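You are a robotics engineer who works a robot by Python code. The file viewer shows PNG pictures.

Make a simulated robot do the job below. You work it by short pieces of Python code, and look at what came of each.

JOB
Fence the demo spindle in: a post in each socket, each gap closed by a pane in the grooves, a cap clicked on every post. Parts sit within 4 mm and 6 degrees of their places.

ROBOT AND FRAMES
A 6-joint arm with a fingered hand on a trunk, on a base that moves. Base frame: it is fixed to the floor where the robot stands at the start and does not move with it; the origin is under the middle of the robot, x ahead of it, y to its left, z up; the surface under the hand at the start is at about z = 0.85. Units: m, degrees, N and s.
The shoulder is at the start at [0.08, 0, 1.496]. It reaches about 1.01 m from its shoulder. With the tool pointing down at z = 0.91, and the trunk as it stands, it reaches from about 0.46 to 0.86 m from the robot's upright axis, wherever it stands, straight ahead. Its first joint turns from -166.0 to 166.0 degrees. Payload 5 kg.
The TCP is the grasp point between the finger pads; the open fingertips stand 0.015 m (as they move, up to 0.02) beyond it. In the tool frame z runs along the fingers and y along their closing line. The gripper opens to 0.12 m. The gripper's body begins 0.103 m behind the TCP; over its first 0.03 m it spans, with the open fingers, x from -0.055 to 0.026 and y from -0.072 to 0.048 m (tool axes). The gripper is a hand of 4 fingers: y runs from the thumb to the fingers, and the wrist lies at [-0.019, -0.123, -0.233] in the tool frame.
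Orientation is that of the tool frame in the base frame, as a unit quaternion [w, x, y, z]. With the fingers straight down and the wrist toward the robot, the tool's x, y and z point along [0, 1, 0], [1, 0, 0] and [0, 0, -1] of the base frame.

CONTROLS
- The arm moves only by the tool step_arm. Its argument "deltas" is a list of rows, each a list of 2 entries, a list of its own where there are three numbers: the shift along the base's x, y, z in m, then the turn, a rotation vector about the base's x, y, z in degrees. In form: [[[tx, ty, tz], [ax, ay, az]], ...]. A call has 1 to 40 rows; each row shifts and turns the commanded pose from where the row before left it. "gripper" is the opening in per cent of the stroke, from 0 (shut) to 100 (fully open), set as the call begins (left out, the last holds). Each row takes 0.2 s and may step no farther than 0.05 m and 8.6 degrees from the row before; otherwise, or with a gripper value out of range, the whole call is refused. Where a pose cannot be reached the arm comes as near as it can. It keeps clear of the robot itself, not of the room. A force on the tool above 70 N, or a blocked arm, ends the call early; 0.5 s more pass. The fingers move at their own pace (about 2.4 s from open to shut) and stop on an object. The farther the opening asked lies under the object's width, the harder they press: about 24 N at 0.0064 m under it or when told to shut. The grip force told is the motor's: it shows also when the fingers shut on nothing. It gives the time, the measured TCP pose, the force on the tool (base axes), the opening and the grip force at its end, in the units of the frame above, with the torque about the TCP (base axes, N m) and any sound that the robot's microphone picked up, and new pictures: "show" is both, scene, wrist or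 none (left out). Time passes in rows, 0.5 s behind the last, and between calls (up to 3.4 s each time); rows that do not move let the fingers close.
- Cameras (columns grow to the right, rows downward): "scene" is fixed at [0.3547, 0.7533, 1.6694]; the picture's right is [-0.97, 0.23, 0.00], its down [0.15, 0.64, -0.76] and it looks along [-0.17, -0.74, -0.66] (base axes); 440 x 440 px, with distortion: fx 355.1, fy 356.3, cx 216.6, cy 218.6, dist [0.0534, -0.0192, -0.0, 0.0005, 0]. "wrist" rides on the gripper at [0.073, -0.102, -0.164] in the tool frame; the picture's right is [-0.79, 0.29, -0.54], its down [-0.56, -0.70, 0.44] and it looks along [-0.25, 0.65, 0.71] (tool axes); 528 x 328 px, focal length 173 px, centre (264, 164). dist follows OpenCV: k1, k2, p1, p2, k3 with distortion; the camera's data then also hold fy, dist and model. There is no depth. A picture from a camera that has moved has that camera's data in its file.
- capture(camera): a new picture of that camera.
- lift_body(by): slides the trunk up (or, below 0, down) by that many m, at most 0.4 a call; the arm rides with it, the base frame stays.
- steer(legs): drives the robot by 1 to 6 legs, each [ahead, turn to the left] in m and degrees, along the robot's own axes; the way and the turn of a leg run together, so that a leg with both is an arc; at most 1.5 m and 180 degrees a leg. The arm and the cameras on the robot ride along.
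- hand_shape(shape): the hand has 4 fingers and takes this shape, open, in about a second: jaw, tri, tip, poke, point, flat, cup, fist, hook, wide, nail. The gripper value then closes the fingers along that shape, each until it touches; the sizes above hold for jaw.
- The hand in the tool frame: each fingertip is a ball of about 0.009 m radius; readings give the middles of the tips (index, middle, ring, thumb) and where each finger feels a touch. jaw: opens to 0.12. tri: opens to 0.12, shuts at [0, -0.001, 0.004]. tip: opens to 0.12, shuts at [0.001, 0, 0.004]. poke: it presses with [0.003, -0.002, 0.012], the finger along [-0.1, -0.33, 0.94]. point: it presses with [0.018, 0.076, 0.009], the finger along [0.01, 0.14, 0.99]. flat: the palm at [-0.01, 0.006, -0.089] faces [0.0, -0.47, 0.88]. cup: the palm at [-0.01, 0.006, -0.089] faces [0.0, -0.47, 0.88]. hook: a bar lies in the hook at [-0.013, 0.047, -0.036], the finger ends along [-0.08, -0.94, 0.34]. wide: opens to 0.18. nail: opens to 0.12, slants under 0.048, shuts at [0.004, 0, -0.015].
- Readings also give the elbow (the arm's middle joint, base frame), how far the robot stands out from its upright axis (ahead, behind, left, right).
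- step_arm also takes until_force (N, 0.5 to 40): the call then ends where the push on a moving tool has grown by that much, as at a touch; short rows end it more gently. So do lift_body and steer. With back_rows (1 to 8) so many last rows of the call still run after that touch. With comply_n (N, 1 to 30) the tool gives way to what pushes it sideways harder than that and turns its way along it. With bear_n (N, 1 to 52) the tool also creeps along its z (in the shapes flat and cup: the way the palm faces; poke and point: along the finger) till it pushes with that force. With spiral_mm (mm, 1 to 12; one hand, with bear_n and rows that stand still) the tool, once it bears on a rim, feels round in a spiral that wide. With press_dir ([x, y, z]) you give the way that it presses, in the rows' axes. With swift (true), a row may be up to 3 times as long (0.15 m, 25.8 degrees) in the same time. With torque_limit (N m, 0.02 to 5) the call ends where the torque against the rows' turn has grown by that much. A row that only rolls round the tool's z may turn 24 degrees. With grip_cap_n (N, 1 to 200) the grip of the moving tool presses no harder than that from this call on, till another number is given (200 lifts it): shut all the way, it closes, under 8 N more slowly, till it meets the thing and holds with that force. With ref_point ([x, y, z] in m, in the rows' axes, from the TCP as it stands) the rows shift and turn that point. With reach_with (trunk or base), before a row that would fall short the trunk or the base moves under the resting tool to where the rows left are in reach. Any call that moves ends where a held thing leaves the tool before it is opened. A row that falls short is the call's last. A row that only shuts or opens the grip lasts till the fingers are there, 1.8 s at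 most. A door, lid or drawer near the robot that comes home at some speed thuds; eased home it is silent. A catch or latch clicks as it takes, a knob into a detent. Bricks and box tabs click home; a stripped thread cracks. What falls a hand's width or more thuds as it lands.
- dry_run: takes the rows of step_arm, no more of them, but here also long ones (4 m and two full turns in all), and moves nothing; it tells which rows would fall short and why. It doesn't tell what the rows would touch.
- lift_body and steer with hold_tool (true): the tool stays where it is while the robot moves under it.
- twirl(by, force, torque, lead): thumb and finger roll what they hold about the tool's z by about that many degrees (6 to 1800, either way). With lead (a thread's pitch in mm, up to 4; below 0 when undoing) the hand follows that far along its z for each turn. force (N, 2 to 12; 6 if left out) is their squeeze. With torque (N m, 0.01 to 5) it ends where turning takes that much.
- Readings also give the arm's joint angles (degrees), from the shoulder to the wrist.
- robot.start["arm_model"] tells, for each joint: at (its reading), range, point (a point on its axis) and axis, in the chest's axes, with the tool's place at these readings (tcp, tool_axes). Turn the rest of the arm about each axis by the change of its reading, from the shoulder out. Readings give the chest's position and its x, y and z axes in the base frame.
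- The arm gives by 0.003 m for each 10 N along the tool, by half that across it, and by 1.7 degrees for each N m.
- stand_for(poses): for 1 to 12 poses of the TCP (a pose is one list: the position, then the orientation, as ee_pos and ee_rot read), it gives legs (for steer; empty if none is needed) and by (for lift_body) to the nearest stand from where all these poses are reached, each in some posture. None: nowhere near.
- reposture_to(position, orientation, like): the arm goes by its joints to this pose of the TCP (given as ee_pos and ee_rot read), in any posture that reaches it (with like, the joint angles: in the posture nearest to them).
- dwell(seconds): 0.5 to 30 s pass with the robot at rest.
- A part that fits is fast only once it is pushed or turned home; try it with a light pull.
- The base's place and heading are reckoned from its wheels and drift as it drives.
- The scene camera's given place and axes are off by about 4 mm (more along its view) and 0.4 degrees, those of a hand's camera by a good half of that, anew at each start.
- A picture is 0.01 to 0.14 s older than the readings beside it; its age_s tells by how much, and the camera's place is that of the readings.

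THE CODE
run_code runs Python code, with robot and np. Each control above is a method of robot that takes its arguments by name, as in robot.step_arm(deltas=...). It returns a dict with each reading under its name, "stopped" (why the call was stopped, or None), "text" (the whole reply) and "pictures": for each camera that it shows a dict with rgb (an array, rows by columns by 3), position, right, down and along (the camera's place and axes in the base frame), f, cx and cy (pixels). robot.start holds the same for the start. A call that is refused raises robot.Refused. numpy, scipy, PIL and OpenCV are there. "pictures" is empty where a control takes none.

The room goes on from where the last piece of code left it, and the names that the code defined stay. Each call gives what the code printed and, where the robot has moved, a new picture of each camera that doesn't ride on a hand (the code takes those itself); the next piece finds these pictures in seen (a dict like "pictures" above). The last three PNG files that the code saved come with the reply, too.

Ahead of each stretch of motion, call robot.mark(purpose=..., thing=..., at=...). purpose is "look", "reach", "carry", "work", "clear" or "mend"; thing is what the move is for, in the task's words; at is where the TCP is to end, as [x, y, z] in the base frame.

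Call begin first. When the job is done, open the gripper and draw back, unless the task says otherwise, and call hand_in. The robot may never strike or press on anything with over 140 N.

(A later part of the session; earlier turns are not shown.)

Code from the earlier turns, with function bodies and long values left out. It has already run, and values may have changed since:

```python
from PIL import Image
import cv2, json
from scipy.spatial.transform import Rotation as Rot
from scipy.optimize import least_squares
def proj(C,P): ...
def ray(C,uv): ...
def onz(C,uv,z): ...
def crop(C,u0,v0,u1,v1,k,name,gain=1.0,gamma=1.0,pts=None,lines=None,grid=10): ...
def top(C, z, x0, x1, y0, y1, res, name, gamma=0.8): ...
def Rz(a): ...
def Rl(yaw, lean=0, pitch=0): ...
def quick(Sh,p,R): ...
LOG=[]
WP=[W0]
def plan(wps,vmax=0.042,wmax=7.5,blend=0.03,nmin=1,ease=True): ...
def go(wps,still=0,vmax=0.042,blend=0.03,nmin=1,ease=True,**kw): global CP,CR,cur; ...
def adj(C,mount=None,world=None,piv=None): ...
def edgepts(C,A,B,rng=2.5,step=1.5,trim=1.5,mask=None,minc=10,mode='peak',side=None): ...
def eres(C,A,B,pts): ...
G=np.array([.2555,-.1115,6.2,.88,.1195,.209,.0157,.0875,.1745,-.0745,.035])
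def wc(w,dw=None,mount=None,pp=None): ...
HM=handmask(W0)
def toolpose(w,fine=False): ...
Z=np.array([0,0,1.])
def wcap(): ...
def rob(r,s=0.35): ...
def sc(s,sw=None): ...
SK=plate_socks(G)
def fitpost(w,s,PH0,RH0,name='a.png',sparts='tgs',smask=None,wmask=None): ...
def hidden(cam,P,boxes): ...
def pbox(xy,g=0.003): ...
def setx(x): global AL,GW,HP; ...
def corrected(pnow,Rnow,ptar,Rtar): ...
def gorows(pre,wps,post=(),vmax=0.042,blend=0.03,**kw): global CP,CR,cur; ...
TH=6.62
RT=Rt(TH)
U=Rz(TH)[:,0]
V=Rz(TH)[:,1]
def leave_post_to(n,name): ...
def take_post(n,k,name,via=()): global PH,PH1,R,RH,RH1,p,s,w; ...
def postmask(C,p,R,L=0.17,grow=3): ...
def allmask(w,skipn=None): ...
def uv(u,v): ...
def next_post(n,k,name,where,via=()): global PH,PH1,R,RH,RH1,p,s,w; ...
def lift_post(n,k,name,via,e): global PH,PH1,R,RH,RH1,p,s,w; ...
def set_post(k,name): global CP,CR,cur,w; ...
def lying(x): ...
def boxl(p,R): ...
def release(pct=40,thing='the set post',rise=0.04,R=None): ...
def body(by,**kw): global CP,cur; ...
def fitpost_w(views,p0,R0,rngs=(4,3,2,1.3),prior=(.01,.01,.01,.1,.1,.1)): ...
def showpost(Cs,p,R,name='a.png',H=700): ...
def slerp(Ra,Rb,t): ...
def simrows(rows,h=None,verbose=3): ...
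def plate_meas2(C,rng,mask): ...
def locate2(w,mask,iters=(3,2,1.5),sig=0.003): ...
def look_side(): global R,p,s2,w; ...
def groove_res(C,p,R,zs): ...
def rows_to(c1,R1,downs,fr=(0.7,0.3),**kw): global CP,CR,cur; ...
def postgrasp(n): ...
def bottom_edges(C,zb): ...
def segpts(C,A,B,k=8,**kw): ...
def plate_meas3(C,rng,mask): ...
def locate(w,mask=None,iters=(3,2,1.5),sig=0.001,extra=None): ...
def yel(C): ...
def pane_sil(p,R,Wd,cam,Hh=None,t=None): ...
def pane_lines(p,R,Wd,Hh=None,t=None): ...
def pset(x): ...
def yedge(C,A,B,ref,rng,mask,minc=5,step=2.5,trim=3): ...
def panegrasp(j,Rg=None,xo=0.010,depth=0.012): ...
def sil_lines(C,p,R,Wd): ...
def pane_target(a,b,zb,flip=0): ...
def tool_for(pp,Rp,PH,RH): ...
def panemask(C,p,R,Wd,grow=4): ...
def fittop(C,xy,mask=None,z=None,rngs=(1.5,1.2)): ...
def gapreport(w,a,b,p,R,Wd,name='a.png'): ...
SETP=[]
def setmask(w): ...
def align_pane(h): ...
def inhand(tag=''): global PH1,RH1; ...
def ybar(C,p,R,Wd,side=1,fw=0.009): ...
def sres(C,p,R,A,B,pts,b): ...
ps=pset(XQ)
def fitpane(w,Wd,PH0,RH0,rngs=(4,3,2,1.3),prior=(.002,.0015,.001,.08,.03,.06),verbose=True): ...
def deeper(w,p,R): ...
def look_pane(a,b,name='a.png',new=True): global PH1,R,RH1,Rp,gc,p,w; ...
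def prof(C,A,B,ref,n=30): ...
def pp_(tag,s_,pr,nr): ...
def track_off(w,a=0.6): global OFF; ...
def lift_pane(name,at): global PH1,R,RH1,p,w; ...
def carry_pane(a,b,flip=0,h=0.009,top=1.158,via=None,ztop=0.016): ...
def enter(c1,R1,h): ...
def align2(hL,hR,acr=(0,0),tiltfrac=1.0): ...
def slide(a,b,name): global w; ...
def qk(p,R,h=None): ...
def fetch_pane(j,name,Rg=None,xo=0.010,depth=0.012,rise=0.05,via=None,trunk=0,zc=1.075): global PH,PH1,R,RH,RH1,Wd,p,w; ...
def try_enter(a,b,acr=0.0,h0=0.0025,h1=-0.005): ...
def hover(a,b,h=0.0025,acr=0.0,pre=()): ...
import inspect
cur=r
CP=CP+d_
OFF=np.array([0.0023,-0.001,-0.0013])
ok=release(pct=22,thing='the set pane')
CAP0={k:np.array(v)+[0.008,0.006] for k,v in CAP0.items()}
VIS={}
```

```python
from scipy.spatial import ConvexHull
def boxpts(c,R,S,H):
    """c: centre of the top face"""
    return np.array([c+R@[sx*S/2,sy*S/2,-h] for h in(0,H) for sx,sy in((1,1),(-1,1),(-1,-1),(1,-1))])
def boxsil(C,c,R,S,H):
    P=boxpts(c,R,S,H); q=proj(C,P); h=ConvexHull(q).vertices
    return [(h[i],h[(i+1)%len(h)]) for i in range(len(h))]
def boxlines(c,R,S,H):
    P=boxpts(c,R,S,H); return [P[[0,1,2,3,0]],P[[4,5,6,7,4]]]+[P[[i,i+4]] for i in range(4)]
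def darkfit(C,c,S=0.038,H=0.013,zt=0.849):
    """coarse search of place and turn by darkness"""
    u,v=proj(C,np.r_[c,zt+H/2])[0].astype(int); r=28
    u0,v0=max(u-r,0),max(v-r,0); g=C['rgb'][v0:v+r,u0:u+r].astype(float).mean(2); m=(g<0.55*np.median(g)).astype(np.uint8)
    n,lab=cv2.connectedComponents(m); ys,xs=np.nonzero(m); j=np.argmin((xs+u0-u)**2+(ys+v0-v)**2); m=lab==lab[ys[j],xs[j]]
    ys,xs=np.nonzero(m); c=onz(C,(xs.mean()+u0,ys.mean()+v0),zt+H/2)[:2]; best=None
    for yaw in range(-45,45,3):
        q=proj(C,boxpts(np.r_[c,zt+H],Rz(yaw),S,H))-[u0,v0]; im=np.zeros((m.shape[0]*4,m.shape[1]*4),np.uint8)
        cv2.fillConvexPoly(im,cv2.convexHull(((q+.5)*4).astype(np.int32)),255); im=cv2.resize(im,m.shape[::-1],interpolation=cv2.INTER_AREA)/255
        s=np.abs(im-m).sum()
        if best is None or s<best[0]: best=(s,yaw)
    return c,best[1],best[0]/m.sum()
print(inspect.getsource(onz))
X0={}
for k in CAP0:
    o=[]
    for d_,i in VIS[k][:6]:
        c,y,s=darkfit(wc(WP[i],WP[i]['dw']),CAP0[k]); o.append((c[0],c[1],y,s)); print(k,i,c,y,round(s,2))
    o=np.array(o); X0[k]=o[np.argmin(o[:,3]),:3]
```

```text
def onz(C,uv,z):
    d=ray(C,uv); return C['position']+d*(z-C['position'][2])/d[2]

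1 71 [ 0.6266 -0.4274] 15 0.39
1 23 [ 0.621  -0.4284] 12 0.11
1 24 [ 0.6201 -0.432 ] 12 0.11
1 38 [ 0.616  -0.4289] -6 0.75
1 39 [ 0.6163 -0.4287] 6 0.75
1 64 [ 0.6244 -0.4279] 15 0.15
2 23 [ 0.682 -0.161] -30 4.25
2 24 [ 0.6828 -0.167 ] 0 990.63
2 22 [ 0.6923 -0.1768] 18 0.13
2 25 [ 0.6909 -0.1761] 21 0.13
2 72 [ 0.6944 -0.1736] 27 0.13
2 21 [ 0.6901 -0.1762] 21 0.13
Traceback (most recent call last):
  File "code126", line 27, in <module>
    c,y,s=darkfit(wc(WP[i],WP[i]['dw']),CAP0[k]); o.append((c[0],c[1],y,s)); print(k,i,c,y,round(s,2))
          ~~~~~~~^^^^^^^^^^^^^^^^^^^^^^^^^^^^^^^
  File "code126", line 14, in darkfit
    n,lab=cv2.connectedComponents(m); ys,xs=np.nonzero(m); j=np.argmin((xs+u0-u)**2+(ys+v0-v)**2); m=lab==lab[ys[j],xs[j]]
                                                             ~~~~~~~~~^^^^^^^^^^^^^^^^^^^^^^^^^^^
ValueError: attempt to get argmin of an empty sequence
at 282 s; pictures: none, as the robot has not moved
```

```python
GOOD={}
for k in CAP0:
    o=[]
    for d_,i in VIS[k][:22]:
        if d_<0.3 and i in(23,24): continue
        try: c,y,s=darkfit(wc(WP[i],WP[i]['dw']),CAP0[k])
        except Exception: continue
        if s<0.2: o.append((c[0],c[1],y,s,i,d_))
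    o=np.array(o); a=np.radians(o[:,2]*4); X0[k]=np.r_[np.median(o[:,:2],0),np.degrees(np.arctan2(np.sin(a).mean(),np.cos(a).mean()))/4]; GOOD[k]=o[:,4].astype(int)[:12]
    print(k,X0[k],o[:,:2].std(0),o[:,2],GOOD[k])
def capfit():
    ks=list(GOOD); x=np.r_[0.038,0.013,0.849,0.0,np.concatenate([X0[k] for k in ks])]; off={(k,i):np.zeros(2) for k in ks for i in GOOD[k]}
    for rng in (2.5,1.5,1.2):
        M=[]
        for n,k in enumerate(ks):
            y=x[4+3*n:7+3*n]
            for i in GOOD[k]:
                C=wc(WP[i],WP[i]['dw']); c=np.r_[y[:2]+off[k,i],x[2]+x[1]]; P=boxpts(c,Rz(y[2]),x[0],x[1])
                for a,b in boxsil(C,c,Rz(y[2]),x[0],x[1]):
                    pts=edgepts(C,P[a],P[b],rng=rng,step=1,trim=1.3,minc=8)
                    if len(pts)>=2:
                        sg=np.sign(eres(C,P[a],P[b],[(0.5,proj(C,c-x[1]/2*Z)[0])])[0]); M.append((n,k,i,C,a,b,pts,sg))
        keys=list(off)
        def f(z):
            x=z[:4+3*len(ks)]; o=dict(zip(keys,z[len(x):].reshape(-1,2))); rs=[]
            for n,k,i,C,a,b,pts,sg in M:
                y=x[4+3*n:7+3*n]; P=boxpts(np.r_[y[:2]+o[k,i],x[2]+x[1]],Rz(y[2]),x[0],x[1])
                pm=[pts[0],pts[-1]] if len(pts)<3 else pts
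                r=eres(C,P[a],P[b],pts)*sg-x[3]; h=len(r)//2; rs+= [r[:h].mean(),r[h:].mean()]
            return np.r_[rob(np.array(rs),0.2),z[len(x):]/0.0015,(x[2]-0.849)/0.001]
        z=least_squares(f,np.r_[x,np.concatenate([off[k_] for k_ in keys])],x_scale=np.r_[1e-3,1e-3,1e-3,.1,[1e-3,1e-3,1]*len(ks),[1e-3]*2*len(keys)],max_nfev=12).x
        x=z[:len(x)]; off=dict(zip(keys,z[len(x):].reshape(-1,2))); print(x[:4],len(M))
    return x,off
x,off=capfit(); CAP={k:x[4+3*n:7+3*n] for n,k in enumerate(GOOD)}
for k in CAP: print(k,CAP[k])
ims=[]
for k in CAP:
    i=GOOD[k][0]; C=wc(WP[i],WP[i]['dw']); c=np.r_[CAP[k][:2]+off[k,i],x[2]+x[1]]; u,v=proj(C,c)[0].astype(int); u=min(max(u,20),507); v=min(max(v,20),307)
    ims.append(np.vstack([crop(C,u-20,v-20,u+20,v+20,6,None,gamma=0.5,grid=0,lines=boxlines(c,Rz(CAP[k][2]),x[0],x[1])),crop(C,u-20,v-20,u+20,v+20,6,None,gamma=0.5,grid=0)]))
Image.fromarray(np.hstack(ims)).save('a.png')
```

```text
1 [ 0.6241 -0.4277 15.0083] [0.0022 0.0014] [12. 12. 15. 15. 15. 15. 15. 15. 15.  9. 18. 21.  9. 18. 18. 18.] [23 24 64 22 77 94 78 25 21 87 92 93]
2 [ 0.6939 -0.1746 20.8497] [0.0014 0.0009] [18. 21. 27. 21. 27. 18. 24. 12. 15. 18. 24. 27. 18. 24. 15. 27. 21. 21. 18.] [22 25 72 21 63 14 64 70 13 33 38 39]
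3 [ 0.6139 -0.0757 17.6715] [0.0009 0.0007] [18. 18. 15. 15. 21. 15. 12. 15. 24. 18. 15. 24. 21. 21. 18. 18. 15. 15. 18.] [25 21 17 33 14 70 16 32 63 13 69 38]
4 [  0.628    0.1477 -34.7577] [0.0008 0.0003] [-36. -27. -33. -21. -39. -36. -33. -36. -39. -33. -33. -39. -36. -36. -36. -33. -36. -36. -39. -36.] [37 36 62 35 17 33 16 32 70 14 58 69]
5 [0.4477 0.2782 8.2396] [0.0006 0.0003] [ 9.  9. 12.  9.  9.  6.  6.  3.  6.  9.  6.  6.  9.  6. 15. 12.] [37 36 35 62 17 33 16 32 58 86 57 61]
6 [  0.3379  -0.6452 -10.7526] [0.0007 0.0005] [ -9.  -9.  -9. -12.  -9. -18. -15. -18. -15.  -9.  -3.  -3.] [38 39 77 40 78 81 82 83 84 85 79 80]
[0.0361 0.0141 0.8501 0.2002] 375
[0.0361 0.0141 0.8501 0.2066] 402
[0.0361 0.0141 0.8501 0.2078] 402
1 [ 0.6219 -0.4277 15.0509]
2 [ 0.6924 -0.1752 20.868 ]
3 [ 0.6139 -0.0756 18.1614]
4 [  0.6269   0.1471 -31.3167]
5 [0.4475 0.2769 7.943 ]
6 [  0.3377  -0.6435 -10.4847]
at 282 s; pictures: a.png
```

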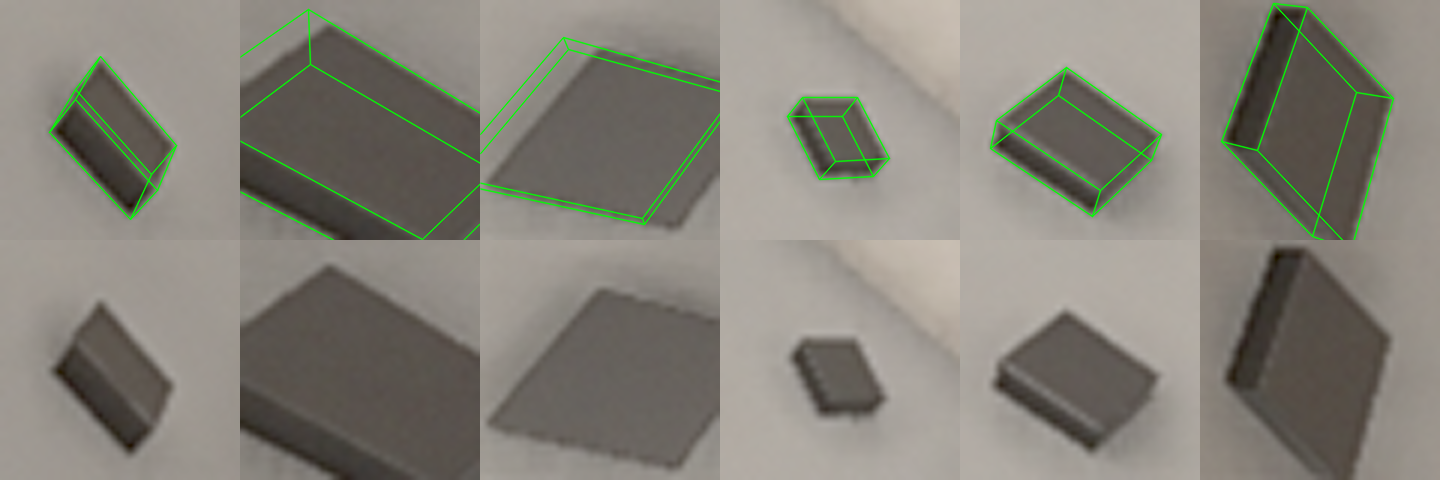

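```python
SC,HC,ZT=0.036,0.014,0.850
ims=[]
for i,(x0,x1,y0,y1) in ((77,(0.2,0.55,-0.8,-0.55)),(21,(0.55,0.9,-0.3,-0.05)),(64,(0.55,0.9,-0.3,-0.05))):
    C=wc(WP[i],WP[i]['dw']); top_=globals()['top']; ims.append(None)
C=wc(WP[77],WP[77]['dw']); top(C,ZT,0.2,0.55,-0.8,-0.55,0.0005,'a.png')
C=wc(WP[64],WP[64]['dw']); top(C,ZT,0.55,0.85,-0.35,0.0,0.0005,'b.png')
# finger outline on the index finger's plane
w_=WP[77]; C=wc(w_,w_['dw']); pt,Rt_=toolpose(w_,True)
ys=np.arange(-0.02,0.1,0.0002); zs=np.arange(-0.12,0.03,0.0002); Y,Zg=np.meshgrid(ys,zs)
P=pt+np.stack([np.full(Y.size,0.008),Y.ravel(),Zg.ravel()],1)@Rt_.T; q=proj(C,P).astype(np.float32)
im=cv2.remap(w_['rgb'],q[:,0].reshape(Y.shape),q[:,1].reshape(Y.shape),cv2.INTER_CUBIC); im=((im/255)**0.6*255).astype(np.uint8).copy()
for y in np.arange(-0.02,0.1,0.01): x_=int((y+0.02)/0.0002); cv2.line(im,(x_,0),(x_,750),(255,255,0),1); cv2.putText(im,'%d'%round(y*1e3),(x_+2,12),0,0.4,(255,255,0),1)
for z in np.arange(-0.12,0.03,0.02): y_=int((z+0.12)/0.0002); cv2.putText(im,'%d'%round(z*1e3),(2,y_+4),0,0.4,(0,255,255),1)
Image.fromarray(im).save('c.png'); print(w_['tips'])
```

```text
[[ 0.0078  0.0216  0.0052]
 [-0.0144  0.0221  0.0049]
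 [-0.0363  0.0227  0.0009]
 [-0.0002 -0.0233  0.0039]]
at 282 s; pictures: a.png, b.png, c.png
```

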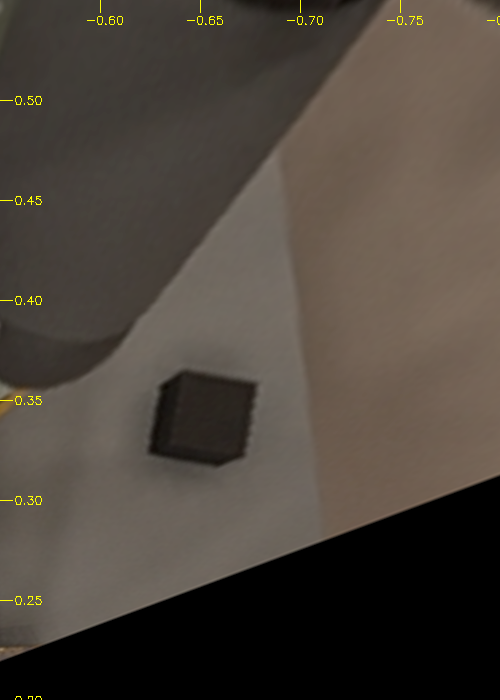

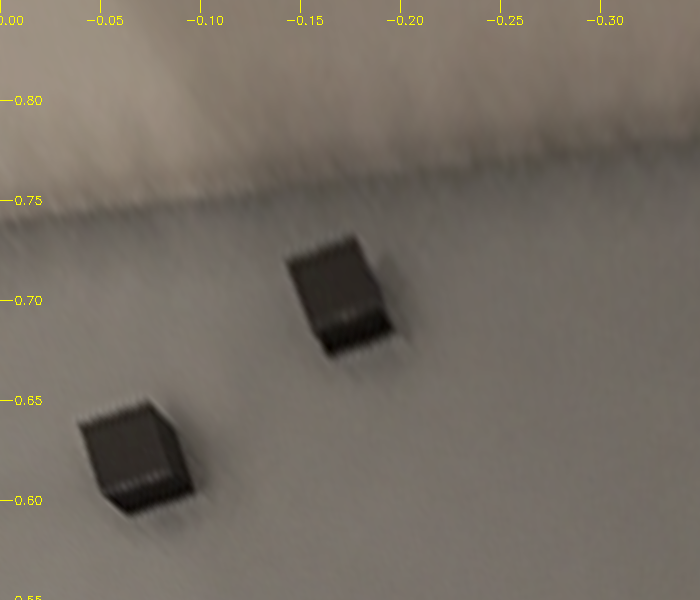

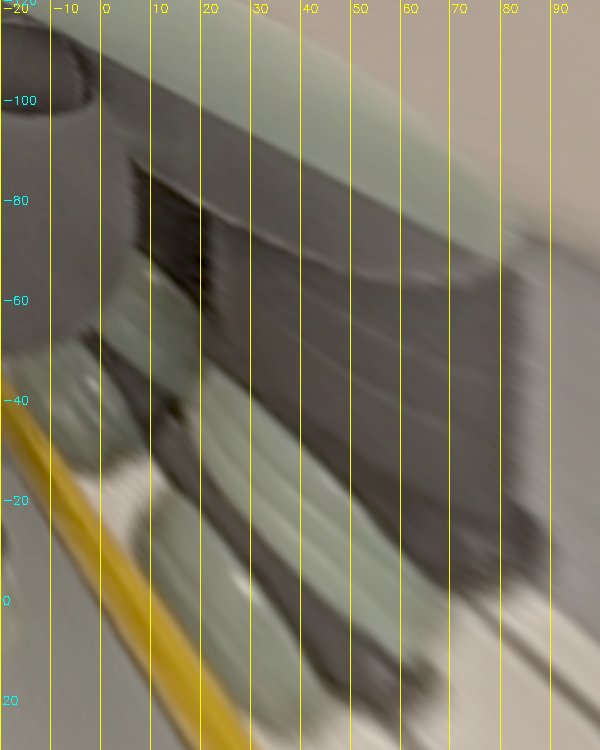

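```python
S_=sc(seen['scene'])
crop(S_,220,170,380,280,6,'a.png',gamma=0.8,grid=20)
A=onz(S_,(250,237),0); B=onz(S_,(335,217),0); print(A,B)
pts=segpts(S_,A,B,k=4,rng=5,minc=5); P=np.array([onz(S_,q,0) for t,q in pts]); cf=np.polyfit(P[:,0],P[:,1],1); print(cf,np.degrees(np.arctan(cf[0])),np.polyval(cf,0.338),np.std(P[:,1]-np.polyval(cf,P[:,0])),P[[0,-1]])
crop(S_,10,110,200,200,6,'b.png',gamma=0.8,grid=20)
```

```text
[-0.2476 -0.8897  0.    ] [-0.9024 -0.96    0.    ]
[ 0.1183 -0.8683] 6.746409380555649 -0.8283628963063456 0.000839691695932334 [[-0.2596 -0.9006  0.    ]
 [-0.8961 -0.9753  0.    ]]
at 282 s; pictures: a.png, b.png
```

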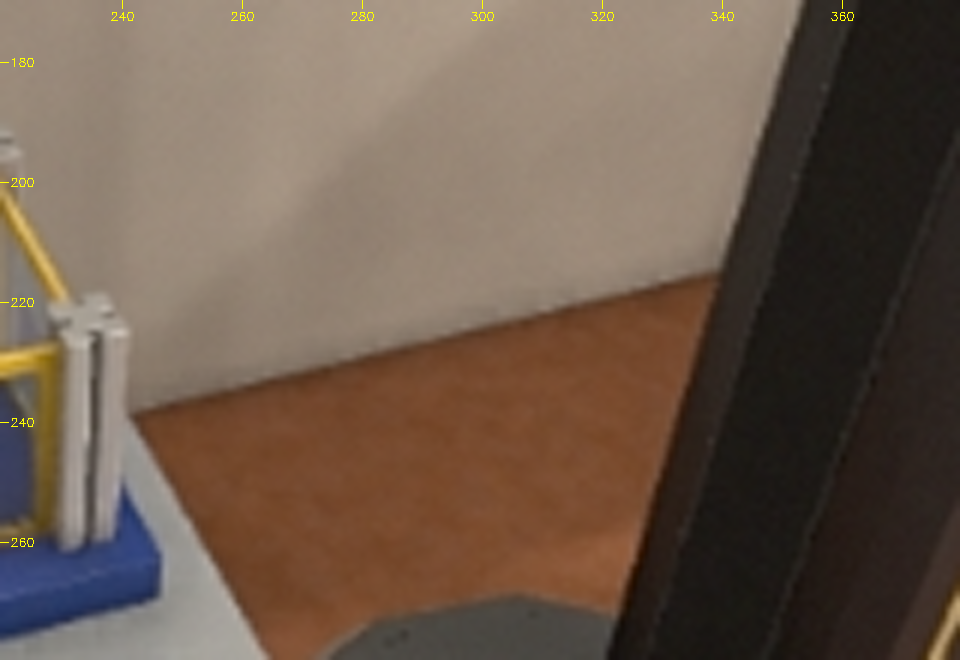

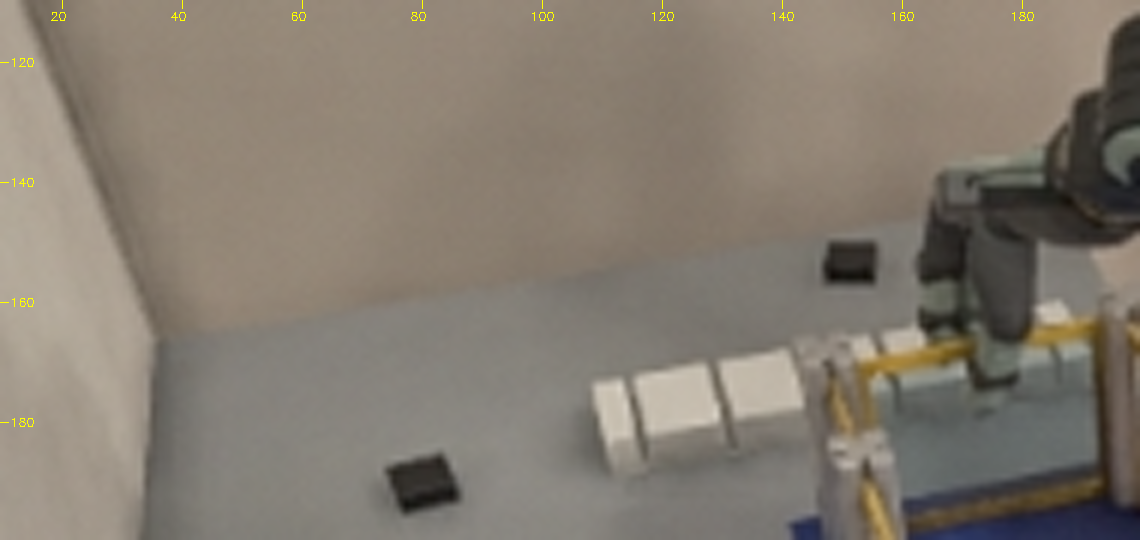

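```python
crop(S_,0,60,70,190,7,'a.png',gamma=0.8,grid=10)
nW=np.array([-0.1183,1,0]);
for uv_ in ((14.5,112),(25,139),(33,160)):
    d=ray(S_,uv_); t=(-0.8683-nW@S_['position'])/(nW@d); P=S_['position']+t*d; print(P,'u',(P[:2]-G[:2])@U[:2])
for P in ((0.750,-0.08),(0.772,-0.28)): print('table back edge u',(np.array(P)-G[:2])@U[:2])
print('cap2 u',(CAP[2][:2]-G[:2])@U[:2])
def emu(p,R,dx,h,dy=0):
    """dry run of a pose as seen from a stand dx farther ahead with trunk h"""
    q=np.array(p)-[dx,dy,h-1.549]
    mid=np.array([0.35,-0.1,1.1])
    rows=[]; P0,R0=CP,CR
    for P1,R1 in ((mid,RT),(q,R)):
        rows.append([(P1-P0).tolist(),np.degrees(Rot.from_matrix(R1@R0.T).as_rotvec()).tolist()]); P0,R0=P1,R1
    t=robot.dry_run(deltas=rows)['text']; return 'ok' if t.startswith('every') else t.split('\n')[0][:110]
for dx in (0.12,0.16):
    S2=np.array([-0.231+dx,-0.102,1.549])
    for k in 'DEF':
        for yaw in (0,90,-90):
            R_=Rl(TH+yaw); print(dx,k,yaw,[(np.round(quick(S2,np.r_[SK[k],z],R_)[:2]).tolist(),emu(np.r_[SK[k],z],R_,dx,1.549)) for z in (1.06,1.015)])
```

```text
[ 0.8494 -0.7678  1.0315] u 0.5131223646163416
[ 0.8499 -0.7678  0.9124] u 0.5135998027501871
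[ 0.8508 -0.7676  0.81  ] u 0.5145117286562871
table back edge u 0.49364850810851635
table back edge u 0.4924450457678288
cap2 u 0.4255005369912914
Traceback (most recent call last):
  File "code130", line 19, in <module>
    R_=Rl(TH+yaw); print(dx,k,yaw,[(np.round(quick(S2,np.r_[SK[k],z],R_)[:2]).tolist(),emu(np.r_[SK[k],z],R_,dx,1.549)) for z in (1.06,1.015)])
                                             ~~~~~^^^^^^^^^^^^^^^^^^^^^^
  File "code7", line 18, in quick
    return np.degrees(el)-off,wp,E[2]+Sh[2]
           ~~~~~~~~~~~~~~^~~~
TypeError: unsupported operand type(s) for -: 'float' and 'dict'
at 282 s; pictures: a.png
```

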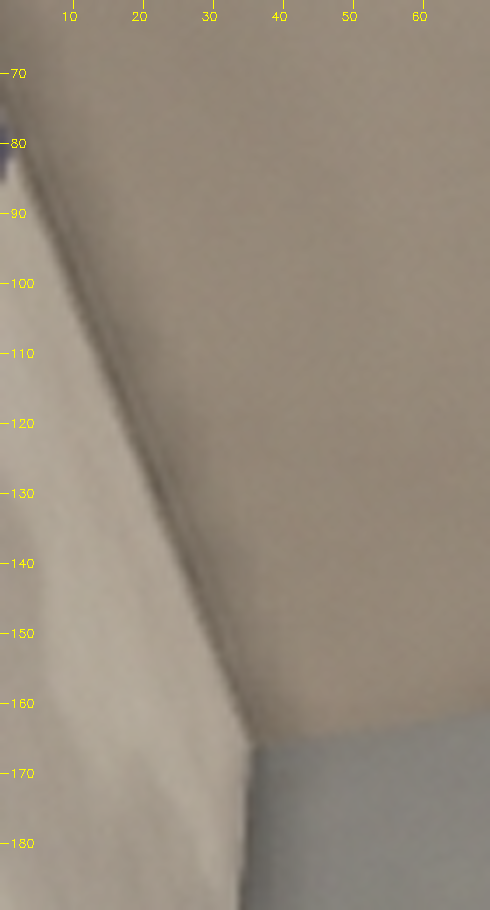

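```python
capoff=off; off=0.0
off=quick(np.array([-0.231,-0.102,1.48]),ps[1][0]+0.006*V-0.024*Z,Rl(TH,20))[0]-39.8; print(off)
for dx in (0.12,0.16):
    S2=np.array([-0.231+dx,-0.102,1.549])
    for k in 'DEF':
        for yaw in (0,90,-90):
            R_=Rl(TH+yaw); print(dx,k,yaw,[(np.round(quick(S2,np.r_[SK[k],z],R_)[:2]).tolist(),emu(np.r_[SK[k],z],R_,dx,1.549)) for z in (1.06,1.015)])
```

```text
-11.916170564705574
0.12 D 0 [([143.0, 81.0], "would fall short: row 2 (row 2: the arm would meet the robot's body; short by 0.079 m and 0.0 degrees; no clea"), ([137.0, 73.0], "would fall short: row 2 (row 2: the arm would meet the robot's body; short by 0.1 m and 0.0 degrees; no clear ")]
0.12 D 90 [([130.0, 111.0], 'ok'), ([124.0, 104.0], 'ok')]
0.12 D -90 [([121.0, 136.0], 'would fall short: row 2 (row 2: joint 5 at its end (1 is at the shoulder); short by 0.123 m and 32.0 degrees; '), ([116.0, 130.0], 'would fall short: row 2 (row 2: joint 5 at its end (1 is at the shoulder); short by 0.105 m and 26.0 degrees; ')]
0.12 E 0 [([146.0, 74.0], "would fall short: row 2 (row 2: the arm would meet the robot's body; short by 0.066 m and 0.0 degrees; no clea"), ([139.0, 65.0], "would fall short: row 2 (row 2: the arm would meet the robot's body; short by 0.083 m and 0.0 degrees; no clea")]
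0.12 E 90 [([125.0, 126.0], 'would fall short: row 2 (row 2: joint 5 at its end (1 is at the shoulder); short by 0.093 m and 28.0 degrees; '), ([120.0, 120.0], 'would fall short: row 2 (row 2: joint 5 at its end (1 is at the shoulder); short by 0.067 m and 19.0 degrees; ')]
0.12 E -90 [([132.0, 124.0], 'would fall short: row 2 (row 2: joint 5 at its end (1 is at the shoulder); short by 0.064 m and 19.0 degrees; '), ([126.0, 118.0], 'would fall short: row 2 (row 2: joint 5 at its end (1 is at the shoulder); short by 0.037 m and 11.0 degrees; ')]
0.12 F 0 [([131.0, 94.0], 'ok'), ([125.0, 87.0], 'ok')]
0.12 F 90 [([104.0, 136.0], 'would fall short: row 2 (row 2: joint 5 at its end (1 is at the shoulder); short by 0.145 m and 38.0 degrees; '), ([99.0, 130.0], 'would fall short: row 2 (row 2: joint 5 at its end (1 is at the shoulder); short by 0.129 m and 33.0 degrees; ')]
0.12 F -90 [([132.0, 99.0], 'ok'), ([127.0, 92.0], 'ok')]
0.16 D 0 [([146.0, 83.0], "would fall short: row 2 (row 2: the arm would meet the robot's body; short by 0.124 m and 0.0 degrees; no clea"), ([139.0, 74.0], "would fall short: row 2 (row 2: the arm would meet the robot's body; short by 0.142 m and 0.0 degrees; no clea")]
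0.16 D 90 [([135.0, 110.0], 'ok'), ([129.0, 103.0], 'ok')]
0.16 D -90 [([125.0, 140.0], 'would fall short: row 2 (row 2: joint 5 at its end (1 is at the shoulder); short by 0.143 m and 33.0 degrees; '), ([119.0, 133.0], 'would fall short: row 2 (row 2: joint 5 at its end (1 is at the shoulder); short by 0.124 m and 29.0 degrees; ')]
0.16 E 0 [([149.0, 70.0], "would fall short: row 2 (row 2: the arm would meet the robot's body; short by 0.104 m and 0.0 degrees; no clea"), ([142.0, 62.0], "would fall short: row 2 (row 2: the arm would meet the robot's body; short by 0.121 m and 0.0 degrees; no clea")]
0.16 E 90 [([131.0, 127.0], 'would fall short: row 2 (row 2: joint 5 at its end (1 is at the shoulder); short by 0.113 m and 30.0 degrees; '), ([125.0, 121.0], 'would fall short: row 2 (row 2: joint 5 at its end (1 is at the shoulder); short by 0.085 m and 21.0 degrees; ')]
0.16 E -90 [([137.0, 126.0], 'would fall short: row 2 (row 2: joint 5 at its end (1 is at the shoulder); short by 0.079 m and 20.0 degrees; '), ([131.0, 120.0], 'would fall short: row 2 (row 2: joint 5 at its end (1 is at the shoulder); short by 0.049 m and 13.0 degrees; ')]
0.16 F 0 [([134.0, 97.0], 'ok'), ([128.0, 90.0], 'ok')]
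0.16 F 90 [([109.0, 140.0], 'would fall short: row 2 (row 2: joint 5 at its end (1 is at the shoulder); short by 0.169 m and 41.0 degrees; '), ([104.0, 133.0], 'would fall short: row 2 (row 2: joint 5 at its end (1 is at the shoulder); short by 0.152 m and 36.0 degrees; ')]
0.16 F -90 [([137.0, 97.0], 'ok'), ([131.0, 89.0], "would fall short: row 2 (row 2: the arm would meet the robot's body; short by 0.026 m and 6.0 degrees; the las")]
at 282 s; pictures: scene
```

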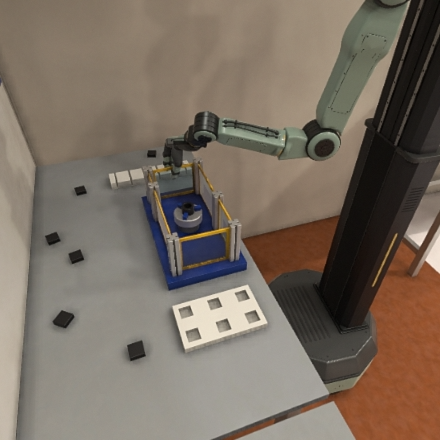

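```python
n=0
for r in LOG:
    if 0.026<r['grip_width']<0.06:
        print(r['time_s'],r['shape'],r['grip_width'],r['grip_force'],r['contact_force'],r.get('mean force'),np.array(r['fingertips'])[:,1:].round(4).tolist(),r.get('sound'))
        n+=1
        if n>45: break
print([ (r['time_s'],l) for r in LOG for l in r['text'].split('\n') if 'sound' in l or 'heard' in l or 'click' in l])
```

```text
20.6 jaw 0.0533 0.1 [0.0, 0.0, -0.2] None [[0.0349, 0.0053], [0.0344, 0.0043], [0.0353, -0.0003], [-0.0374, 0.0032]] None
22.3 jaw 0.0508 0.0 [0.1, 0.1, -0.8] None [[0.0341, 0.0048], [0.0344, 0.0043], [0.0355, 0.0003], [-0.0353, 0.0037]] None
23.9 jaw 0.0508 0.0 [0.8, 0.3, 0.2] None [[0.0341, 0.0048], [0.0344, 0.0043], [0.0355, 0.0003], [-0.0353, 0.0037]] None
25.1 jaw 0.0508 0.1 [-0.3, -0.2, 0.7] None [[0.0341, 0.0048], [0.0344, 0.0043], [0.0355, 0.0003], [-0.0353, 0.0037]] None
35.2 jaw 0.045 0.1 [-0.1, 0.2, -0.5] None [[0.0318, 0.0055], [0.0312, 0.0051], [0.033, 0.0003], [-0.0326, 0.0043]] None
38.6 jaw 0.045 0.1 [0.3, 1.1, 0.3] None [[0.0318, 0.0055], [0.0312, 0.0051], [0.033, 0.0003], [-0.0326, 0.0043]] None
39.6 jaw 0.045 0.0 [-0.3, -0.7, -0.2] None [[0.0318, 0.0055], [0.0312, 0.0051], [0.033, 0.0003], [-0.0326, 0.0043]] None
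48.7 jaw 0.0472 0.2 [0.5, 0.7, 0.0] None [[0.0319, 0.0048], [0.0323, 0.0054], [0.032, 0.001], [-0.032, 0.0028]] None
52.1 jaw 0.0473 0.1 [-0.2, -0.9, -0.4] None [[0.0319, 0.0048], [0.0323, 0.0054], [0.032, 0.001], [-0.032, 0.0028]] None
53.4 jaw 0.0473 0.0 [-0.2, -0.8, 0.1] None [[0.0319, 0.0048], [0.0323, 0.0054], [0.032, 0.001], [-0.032, 0.0028]] None
63.5 jaw 0.0467 0.1 [0.4, 0.4, 0.1] None [[0.0308, 0.0047], [0.0321, 0.0047], [0.0317, 0.0009], [-0.0328, 0.0033]] None
68.0 jaw 0.0465 0.0 [-0.7, -0.2, 0.5] None [[0.0308, 0.0047], [0.0321, 0.0047], [0.0317, 0.0009], [-0.0328, 0.0033]] None
77.5 jaw 0.0453 0.1 [0.5, 0.1, 0.9] [-0.13, 0.09, 0.24] [[0.0333, 0.0051], [0.034, 0.0046], [0.0332, 0.0011], [-0.0338, 0.0038]] None
78.8 jaw 0.0455 0.0 [-0.7, 0.3, -0.1] None [[0.0333, 0.0051], [0.034, 0.0046], [0.0332, 0.0011], [-0.0338, 0.0038]] None
82.4 jaw 0.0526 0.0 [0.3, 0.2, 0.5] None [[0.0368, 0.0049], [0.0375, 0.0049], [0.037, 0.0015], [-0.0376, 0.0043]] None
85.2 jaw 0.0526 0.0 [0.0, -0.1, 0.3] None [[0.0368, 0.0049], [0.0375, 0.0049], [0.037, 0.0015], [-0.0376, 0.0043]] None
86.1 jaw 0.0526 0.1 [-0.4, -0.8, 0.1] None [[0.0368, 0.0049], [0.0375, 0.0049], [0.037, 0.0015], [-0.0376, 0.0043]] None
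89.6 jaw 0.0526 0.1 [-0.7, -0.2, 0.4] None [[0.0368, 0.0049], [0.0375, 0.0049], [0.037, 0.0015], [-0.0376, 0.0043]] None
107.4 jaw 0.0486 0.1 [0.1, -0.5, 0.3] [0.1, -0.3, 0.8] [[0.034, 0.0047], [0.0332, 0.0048], [0.0353, -0.0001], [-0.0364, 0.0042]] None
108.6 jaw 0.0486 0.0 [-0.4, 0.1, -0.4] None [[0.034, 0.0047], [0.0332, 0.0048], [0.0353, -0.0001], [-0.0364, 0.0042]] None
112.1 jaw 0.0486 0.2 [0.1, -0.1, -0.5] None [[0.034, 0.0047], [0.0332, 0.0048], [0.0353, -0.0001], [-0.0364, 0.0042]] None
116.2 jaw 0.0452 0.1 [0.6, -0.8, 0.3] None [[0.0319, 0.0056], [0.0322, 0.005], [0.0338, -0.0003], [-0.0333, 0.0034]] None
117.4 jaw 0.0452 0.0 [-0.3, 0.0, 0.9] None [[0.0319, 0.0056], [0.0322, 0.005], [0.0338, -0.0003], [-0.0333, 0.0034]] None
127.3 jaw 0.0436 0.0 [-0.2, -0.2, 0.3] [-0.21, 0.21, -0.02] [[0.0314, 0.0047], [0.0315, 0.0053], [0.0313, 0.0], [-0.0329, 0.0032]] None
128.5 jaw 0.0447 0.0 [0.7, -0.6, 0.1] None [[0.0314, 0.0047], [0.0315, 0.0053], [0.0321, 0.0001], [-0.0329, 0.0032]] None
132.3 jaw 0.0447 0.0 [-0.7, 0.5, -0.7] None [[0.0314, 0.0047], [0.0315, 0.0053], [0.0321, 0.0001], [-0.0329, 0.0032]] None
142.5 jaw 0.0439 0.2 [0.3, 0.3, -0.2] [0.58, 0.04, 0.79] [[0.0325, 0.0046], [0.0316, 0.0046], [0.032, -0.0003], [-0.0331, 0.0039]] None
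143.8 jaw 0.0441 0.1 [-0.1, -0.5, -0.2] None [[0.0313, 0.005], [0.0316, 0.0046], [0.032, -0.0003], [-0.0331, 0.0039]] None
[]
at 282 s; pictures: none, as the robot has not moved
```

```python
n=0
for r in LOG:
    if 0.018<r['grip_width']<0.035 and r['grip_force']>5:
        if n%3==0: print(r['time_s'],r['grip_width'],r['grip_force'],r['contact_force'],r.get('mean force'),np.array(r['fingertips']).round(4).tolist())
        n+=1
for h in (1.31,1.30,1.29):
    print(h,[np.round(quick(np.array([-0.231,-0.102,h]),np.r_[CAP[6][:2],0.867],Rl(y)),2) for y in (-10.5,-100.5)])
for h in (1.45,1.43,1.41):
    print(h,[np.round(quick(np.array([-0.231,-0.102,h]),np.r_[CAP[5][:2],0.867],Rl(y)),2) for y in (8,98)])
for h in (1.549,1.50,1.46):
    print(h,[(k,np.round(quick(np.array([-0.231,-0.102,h]),np.r_[SK[k],z],RT)[:2]).tolist(),emu(np.r_[SK[k],z],RT,0,h)[:40]) for k in 'ED' for z in (1.06,1.015)])
```

```text
26.6 0.0234 17.7 [-0.3, -0.5, -0.4] [-0.24, 0.08, 0.18] [[0.0067, 0.0213, 0.0049], [-0.015, 0.0206, 0.0054], [-0.0349, 0.0153, 0.0001], [0.0004, -0.0217, 0.0035]]
32.7 0.0233 24.1 [0.1, 1.5, 5.8] None [[0.0067, 0.0213, 0.0049], [-0.015, 0.0206, 0.0054], [-0.0349, 0.0153, 0.0001], [0.0, -0.0216, 0.0025]]
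42.1 0.0187 24.1 [0.3, -0.3, -1.5] None [[0.0085, 0.0183, 0.0048], [-0.014, 0.0201, 0.0052], [-0.0354, 0.0107, 0.0], [-0.0007, -0.0226, 0.0031]]
54.9 0.0202 17.3 [-0.1, 0.4, 0.7] [-0.05, 0.09, 0.09] [[0.0075, 0.0184, 0.0047], [-0.0146, 0.0173, 0.0044], [-0.0353, 0.0129, 0.0014], [-0.0005, -0.0185, 0.0033]]
60.9 0.0186 24.6 [1.1, 0.1, 5.8] None [[0.0072, 0.0183, 0.0052], [-0.0139, 0.017, 0.0047], [-0.0351, 0.0125, -0.0001], [-0.0005, -0.0185, 0.0033]]
75.2 0.023 19.6 [-0.1, 1.7, 4.9] None [[0.009, 0.0195, 0.0053], [-0.0148, 0.021, 0.0055], [-0.0349, 0.0153, 0.0007], [-0.0007, -0.0229, 0.0035]]
98.4 0.0245 20.1 [0.2, 0.3, -1.3] None [[0.007, 0.0214, 0.0047], [-0.0154, 0.0211, 0.0049], [-0.0353, 0.0202, 0.0006], [-0.0009, -0.0227, 0.0025]]
105.8 0.0246 20.2 [0.8, -0.1, 1.9] None [[0.0076, 0.021, 0.005], [-0.0144, 0.0201, 0.0056], [-0.036, 0.0187, 0.0002], [0.0019, -0.0231, 0.0028]]
125.0 0.0228 18.2 [-0.2, 1.1, 8.8] None [[0.0081, 0.02, 0.0044], [-0.0138, 0.0211, 0.0059], [-0.0359, 0.0151, 0.0], [-0.0004, -0.0229, 0.0034]]
138.0 0.022 17.2 [0.6, -1.0, 0.5] None [[0.0082, 0.0204, 0.0056], [-0.0142, 0.0215, 0.0049], [-0.0356, 0.0134, 0.0001], [0.0, -0.0227, 0.0039]]
1.31 [array([39.95, 61.21,  1.11]), array([32.98, 70.77,  1.13])]
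1.3 [array([41.69, 62.75,  1.1 ]), array([35.2 , 72.38,  1.12])]
1.29 [array([43.26, 64.21,  1.09]), array([37.15, 73.88,  1.11])]
1.45 [array([28.03, 38.28,  1.21]), array([-18.63,   0.  ,   0.  ])]
1.43 [array([36.12, 43.67,  1.18]), array([-17.81,   0.  ,   0.  ])]
1.41 [array([41.88, 47.97,  1.15]), array([-17.04,   0.  ,   0.  ])]
1.549 [('E', [132.0, 80.0], 'ok'), ('E', [127.0, 71.0], 'ok'), ('D', [131.0, 81.0], 'ok'), ('D', [125.0, 73.0], 'ok')]
1.5 [('E', [138.0, 90.0], 'ok'), ('E', [133.0, 81.0], 'ok'), ('D', [136.0, 91.0], 'ok'), ('D', [131.0, 82.0], 'ok')]
1.46 [('E', [142.0, 98.0], 'ok'), ('E', [137.0, 89.0], 'ok'), ('D', [140.0, 99.0], 'ok'), ('D', [136.0, 90.0], 'ok')]
at 282 s; pictures: scene
```

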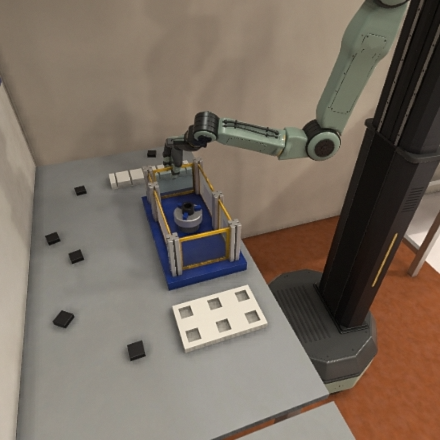

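```python
PIT=-1.8
def cap_grasp(k,yaw,lean=0,z=0.8655):
    Rg=Rl(yaw,lean,PIT); return np.r_[CAP[k][:2],z]+0.003*Rz(yaw)[:,1]-0.000*Rz(yaw)[:,0],Rg
def reach_cap(k,name,yaw,h,lean=0,rise=0.04,zc=1.065,zh=0.893,via=None):
    g,Rg=cap_grasp(k,yaw,lean); dh=cur['chest position'][2]-h
    if rise: go([(CP+rise*Z,None)],vmax=0.022)
    robot.mark(purpose='reach',thing=name,at=g.tolist())
    t_=np.r_[g[:2],zh+dh]-OFF; d=t_-CP; d[2]=0; d/=np.linalg.norm(d)
    wps=[(np.r_[CP[:2],max(zc,CP[2])]+0.02*d,CR)]+(via or [])
    if t_[2]<zc-0.005: wps+=[(np.r_[t_[:2],zc]-0.06*d,Rg)]
    wps+=[(t_,Rg)]
    rows,_,_=plan(wps+[(t_-0.03*Z,Rg)],blend=0.025); t=robot.dry_run(deltas=rows)['text']
    if not t.startswith('every'): print(t); return False
    r=go(wps,blend=0.025,gripper=44)
    if r['stopped']: return False
    if abs(dh)>0.005: r=body(-dh)
    return not r['stopped']
ok=reach_cap(6,'cap behind the rack',-10.5,1.345,rise=0.055); print(ok)
w=wcap(); C=wc(w,w['dw']); crop(C,190,140,330,270,8,'a.png',gamma=0.7,grid=20,lines=boxlines(np.r_[CAP[6][:2],ZT+HC],Rz(CAP[6][2]),SC,HC))
```

```text
t 282.8 pos [0.2813, -0.2869, 1.0421] yaw -78.4 z [ 0.254 -0.029 -0.967] F [0.0, 0.2, 0.2] T [0.02, 0.01, 0.02] w 0.0249 gf 0.1 | STOP: None
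     joints allow a turn about the tool's z of: [50.0, -170.0]
     err mm [ 0.6 -1.9 -0.2] J [9.5, 7.1, 0.0, 106.7, -33.7, -85.2, 67.8]
t 285.6 pos [0.3361, -0.641, 1.0969] yaw -10.5 z [ 0.034 -0.003 -0.999] F [-0.7, 0.4, 0.6] T [0.0, 0.02, -0.03] w 0.0486 gf 0.0 | STOP: None
     joints allow a turn about the tool's z of: [100.0, -10.0]
     err mm [ 0.1 -1.5 -2.1] J [51.5, 53.0, 0.0, 42.3, 26.4, -66.1, -44.8]
t 288.8 pos [0.3366, -0.6398, 0.8935] yaw -10.6 z [ 0.036 -0.006 -0.999] F [0.2, 0.1, -0.3] T [-0.03, 0.02, 0.01] w 0.0486 gf 0.0 | STOP: None
     err mm [ 0.6 -0.3 -0.8] J [51.5, 52.7, 0.0, 42.7, 26.3, -66.2, -44.6] chest [-0.3102, -0.1018, 1.3459]
True
   cam tool [ 0.3371 -0.6401  0.8939] yaw -10.54 [ 0.0328 -0.0052 -0.9994] -cmd mm [ 1.1 -0.6 -0.4]
at 289 s; pictures: scene, a.png
```

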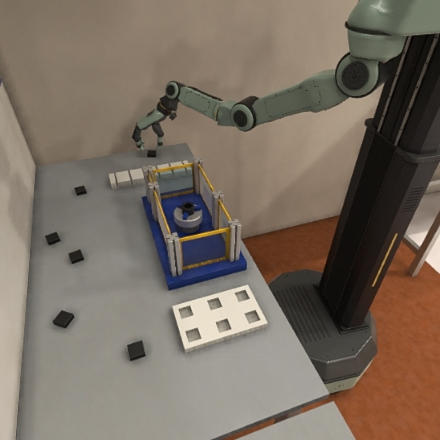

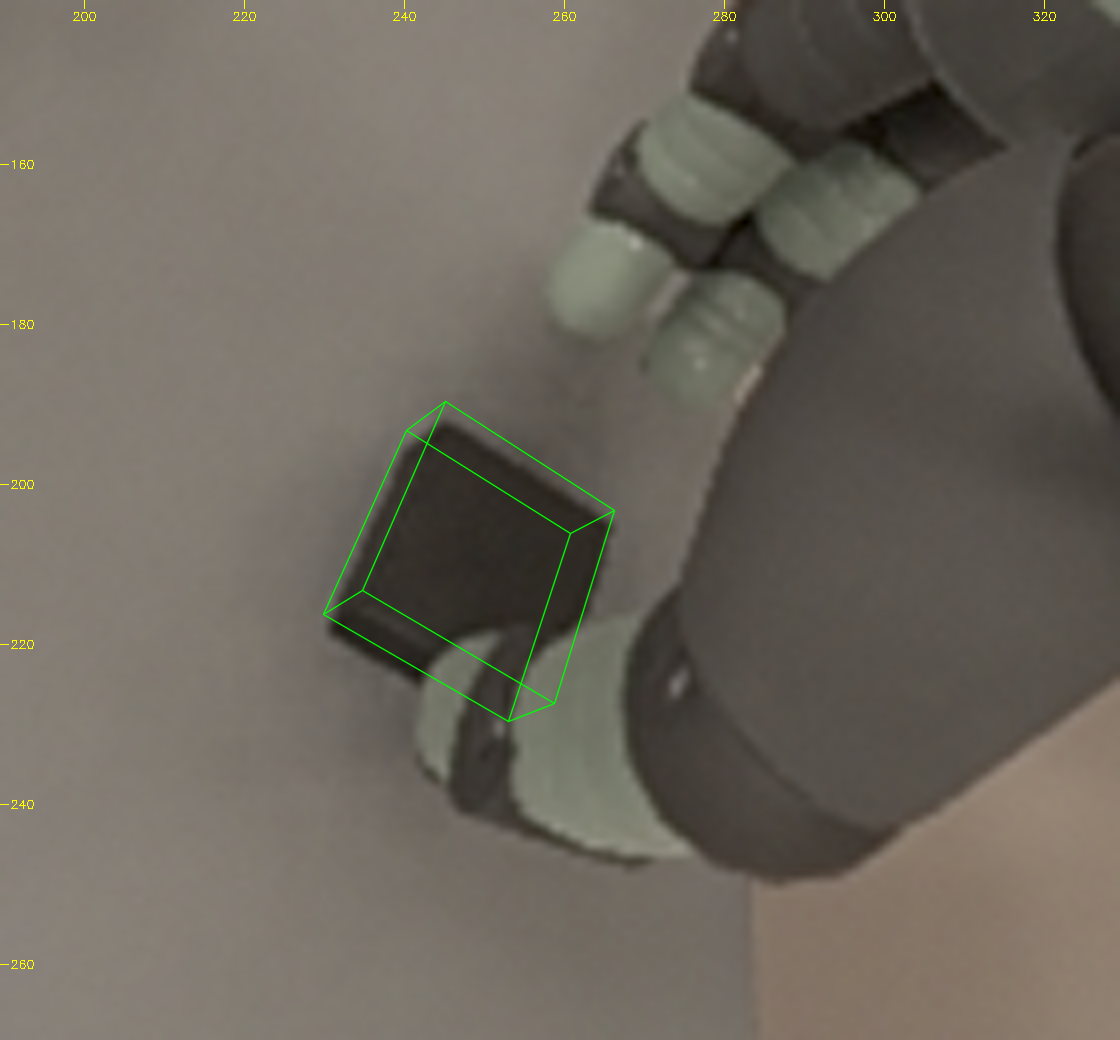

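```python
def handmask(w,grow=1):
    C=wc(w,w['dw']); pt,Rt_=toolpose(w,True); m=np.zeros((328,528),np.uint8)
    for i,t in enumerate(w['tips']):
        d=np.array([0.0,-0.020,-0.04]) if i==3 else np.array([0,0.035,-0.035])
        for s in np.linspace(0,1,8):
            P=pt+Rt_@(t+[0,0.001,0.001]+s*d); r=(0.0100+0.004*s) if i==3 else 0.0098
            u,v=proj(C,P)[0]; cv2.circle(m,(int(round(u*8)),int(round(v*8))),int((r*C['f']/((P-C['position'])@C['along'])+grow)*8),1,-1,shift=3)
    cv2.fillPoly(m,[np.array([(270,215),(277,190),(292,170),(275,150),(300,110),(527,110),(527,327),(400,327),(370,215),(300,250),(270,250)])],1)
    return m
def fitcap(w,c0,R0,prior=(.004,.004,.0003,.003,.003,.1),rngs=(4,2.5,1.5,1.2),mask=None,verbose=True,bias=0.2):
    """c0: centre of the cap's top; prior in the cap's own axes"""
    C=wc(w,w['dw']); m=handmask(w) if mask is None else mask; x=np.zeros(6)
    pose=lambda x:(c0+R0@x[:3],R0@Rot.from_rotvec(x[3:]).as_matrix())
    for rng in rngs:
        c,R=pose(x); P=boxpts(c,R,SC,HC); M=[]; mid=c-HC/2*R[:,2]
        for a,b in boxsil(C,c,R,SC,HC):
            pts=edgepts(C,P[a],P[b],rng=rng,step=1,trim=1.5,minc=8,mask=m,mode='first',side=mid)
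            if len(pts)>=2: M.append((a,b,pts,np.sign(eres(C,P[a],P[b],[(0.5,proj(C,mid)[0])])[0])))
        def f(x,split=False):
            P=boxpts(*pose(x),SC,HC); rs=[eres(C,P[a],P[b],pts)*sg-bias for a,b,pts,sg in M]
            if split: return rs
            return np.r_[np.concatenate([rob(r,0.2)*np.sqrt(3/max(3,len(r))) for r in rs]),x/np.array(prior)]
        x=least_squares(f,x,x_scale=[1e-3]*3+[1e-2]*3).x
    c,R=pose(x); pt,Rt_=toolpose(w,True)
    if verbose: print('   cap dx mm',(x[:3]*1e3).round(1),'rot',np.degrees(x[3:]).round(1),' '.join('%d%d:%.2f(%d)'%(m_[0],m_[1],np.median(r),len(r)) for m_,r in zip(M,f(x,True))),'| top',c,'yaw %.1f'%np.degrees(np.arctan2(R[1,0],R[0,0])),'in tool',Rt_.T@(c-pt))
    return c,R
def showcap(w,c,R,name='a.png',extra=(),box=(215,160,300,255),k=8,mask=True):
    C=wc(w,w['dw']); a=crop(C,*box,k,None,gamma=0.6,grid=20,lines=boxlines(c,R,SC,HC)+list(extra)); b=crop(C,*box,k,None,gamma=0.6,grid=20)
    if mask:
        m=cv2.resize(handmask(w)[box[1]:box[3],box[0]:box[2]],None,fx=k,fy=k,interpolation=cv2.INTER_NEAREST); a[(cv2.dilate(m,np.ones((3,3)))-m)>0]=(255,0,0)
    Image.fromarray(np.hstack([a,b])).save(name)
c,Rc=fitcap(w,np.r_[CAP[6][:2],ZT+HC],Rz(CAP[6][2])); showcap(w,c,Rc)
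c2,Rc2=fitcap(w,c,Rc,prior=(.01,.01,.01,.003,.003,.1),rngs=(1.5,1.2))
```

```text
cap dx mm [-2.5 -1.   0.1] rot [-0.  -0.   0.3] 65:-0.05(11) 54:-0.16(22) 40:0.04(2) 03:-0.10(22) 32:-0.17(13) | top [ 0.335  -0.644   0.8641] yaw -10.1 in tool [-0.0042 -0.0023  0.0297]
   cap dx mm [-0.6  0.4  1.2] rot [-0.  -0.  -0.2] 65:0.03(11) 54:-0.12(22) 40:0.07(3) 03:-0.03(22) 32:-0.02(13) | top [ 0.3345 -0.6435  0.8653] yaw -10.4 in tool [-0.0038 -0.0029  0.0285]
at 289 s; pictures: a.png
```

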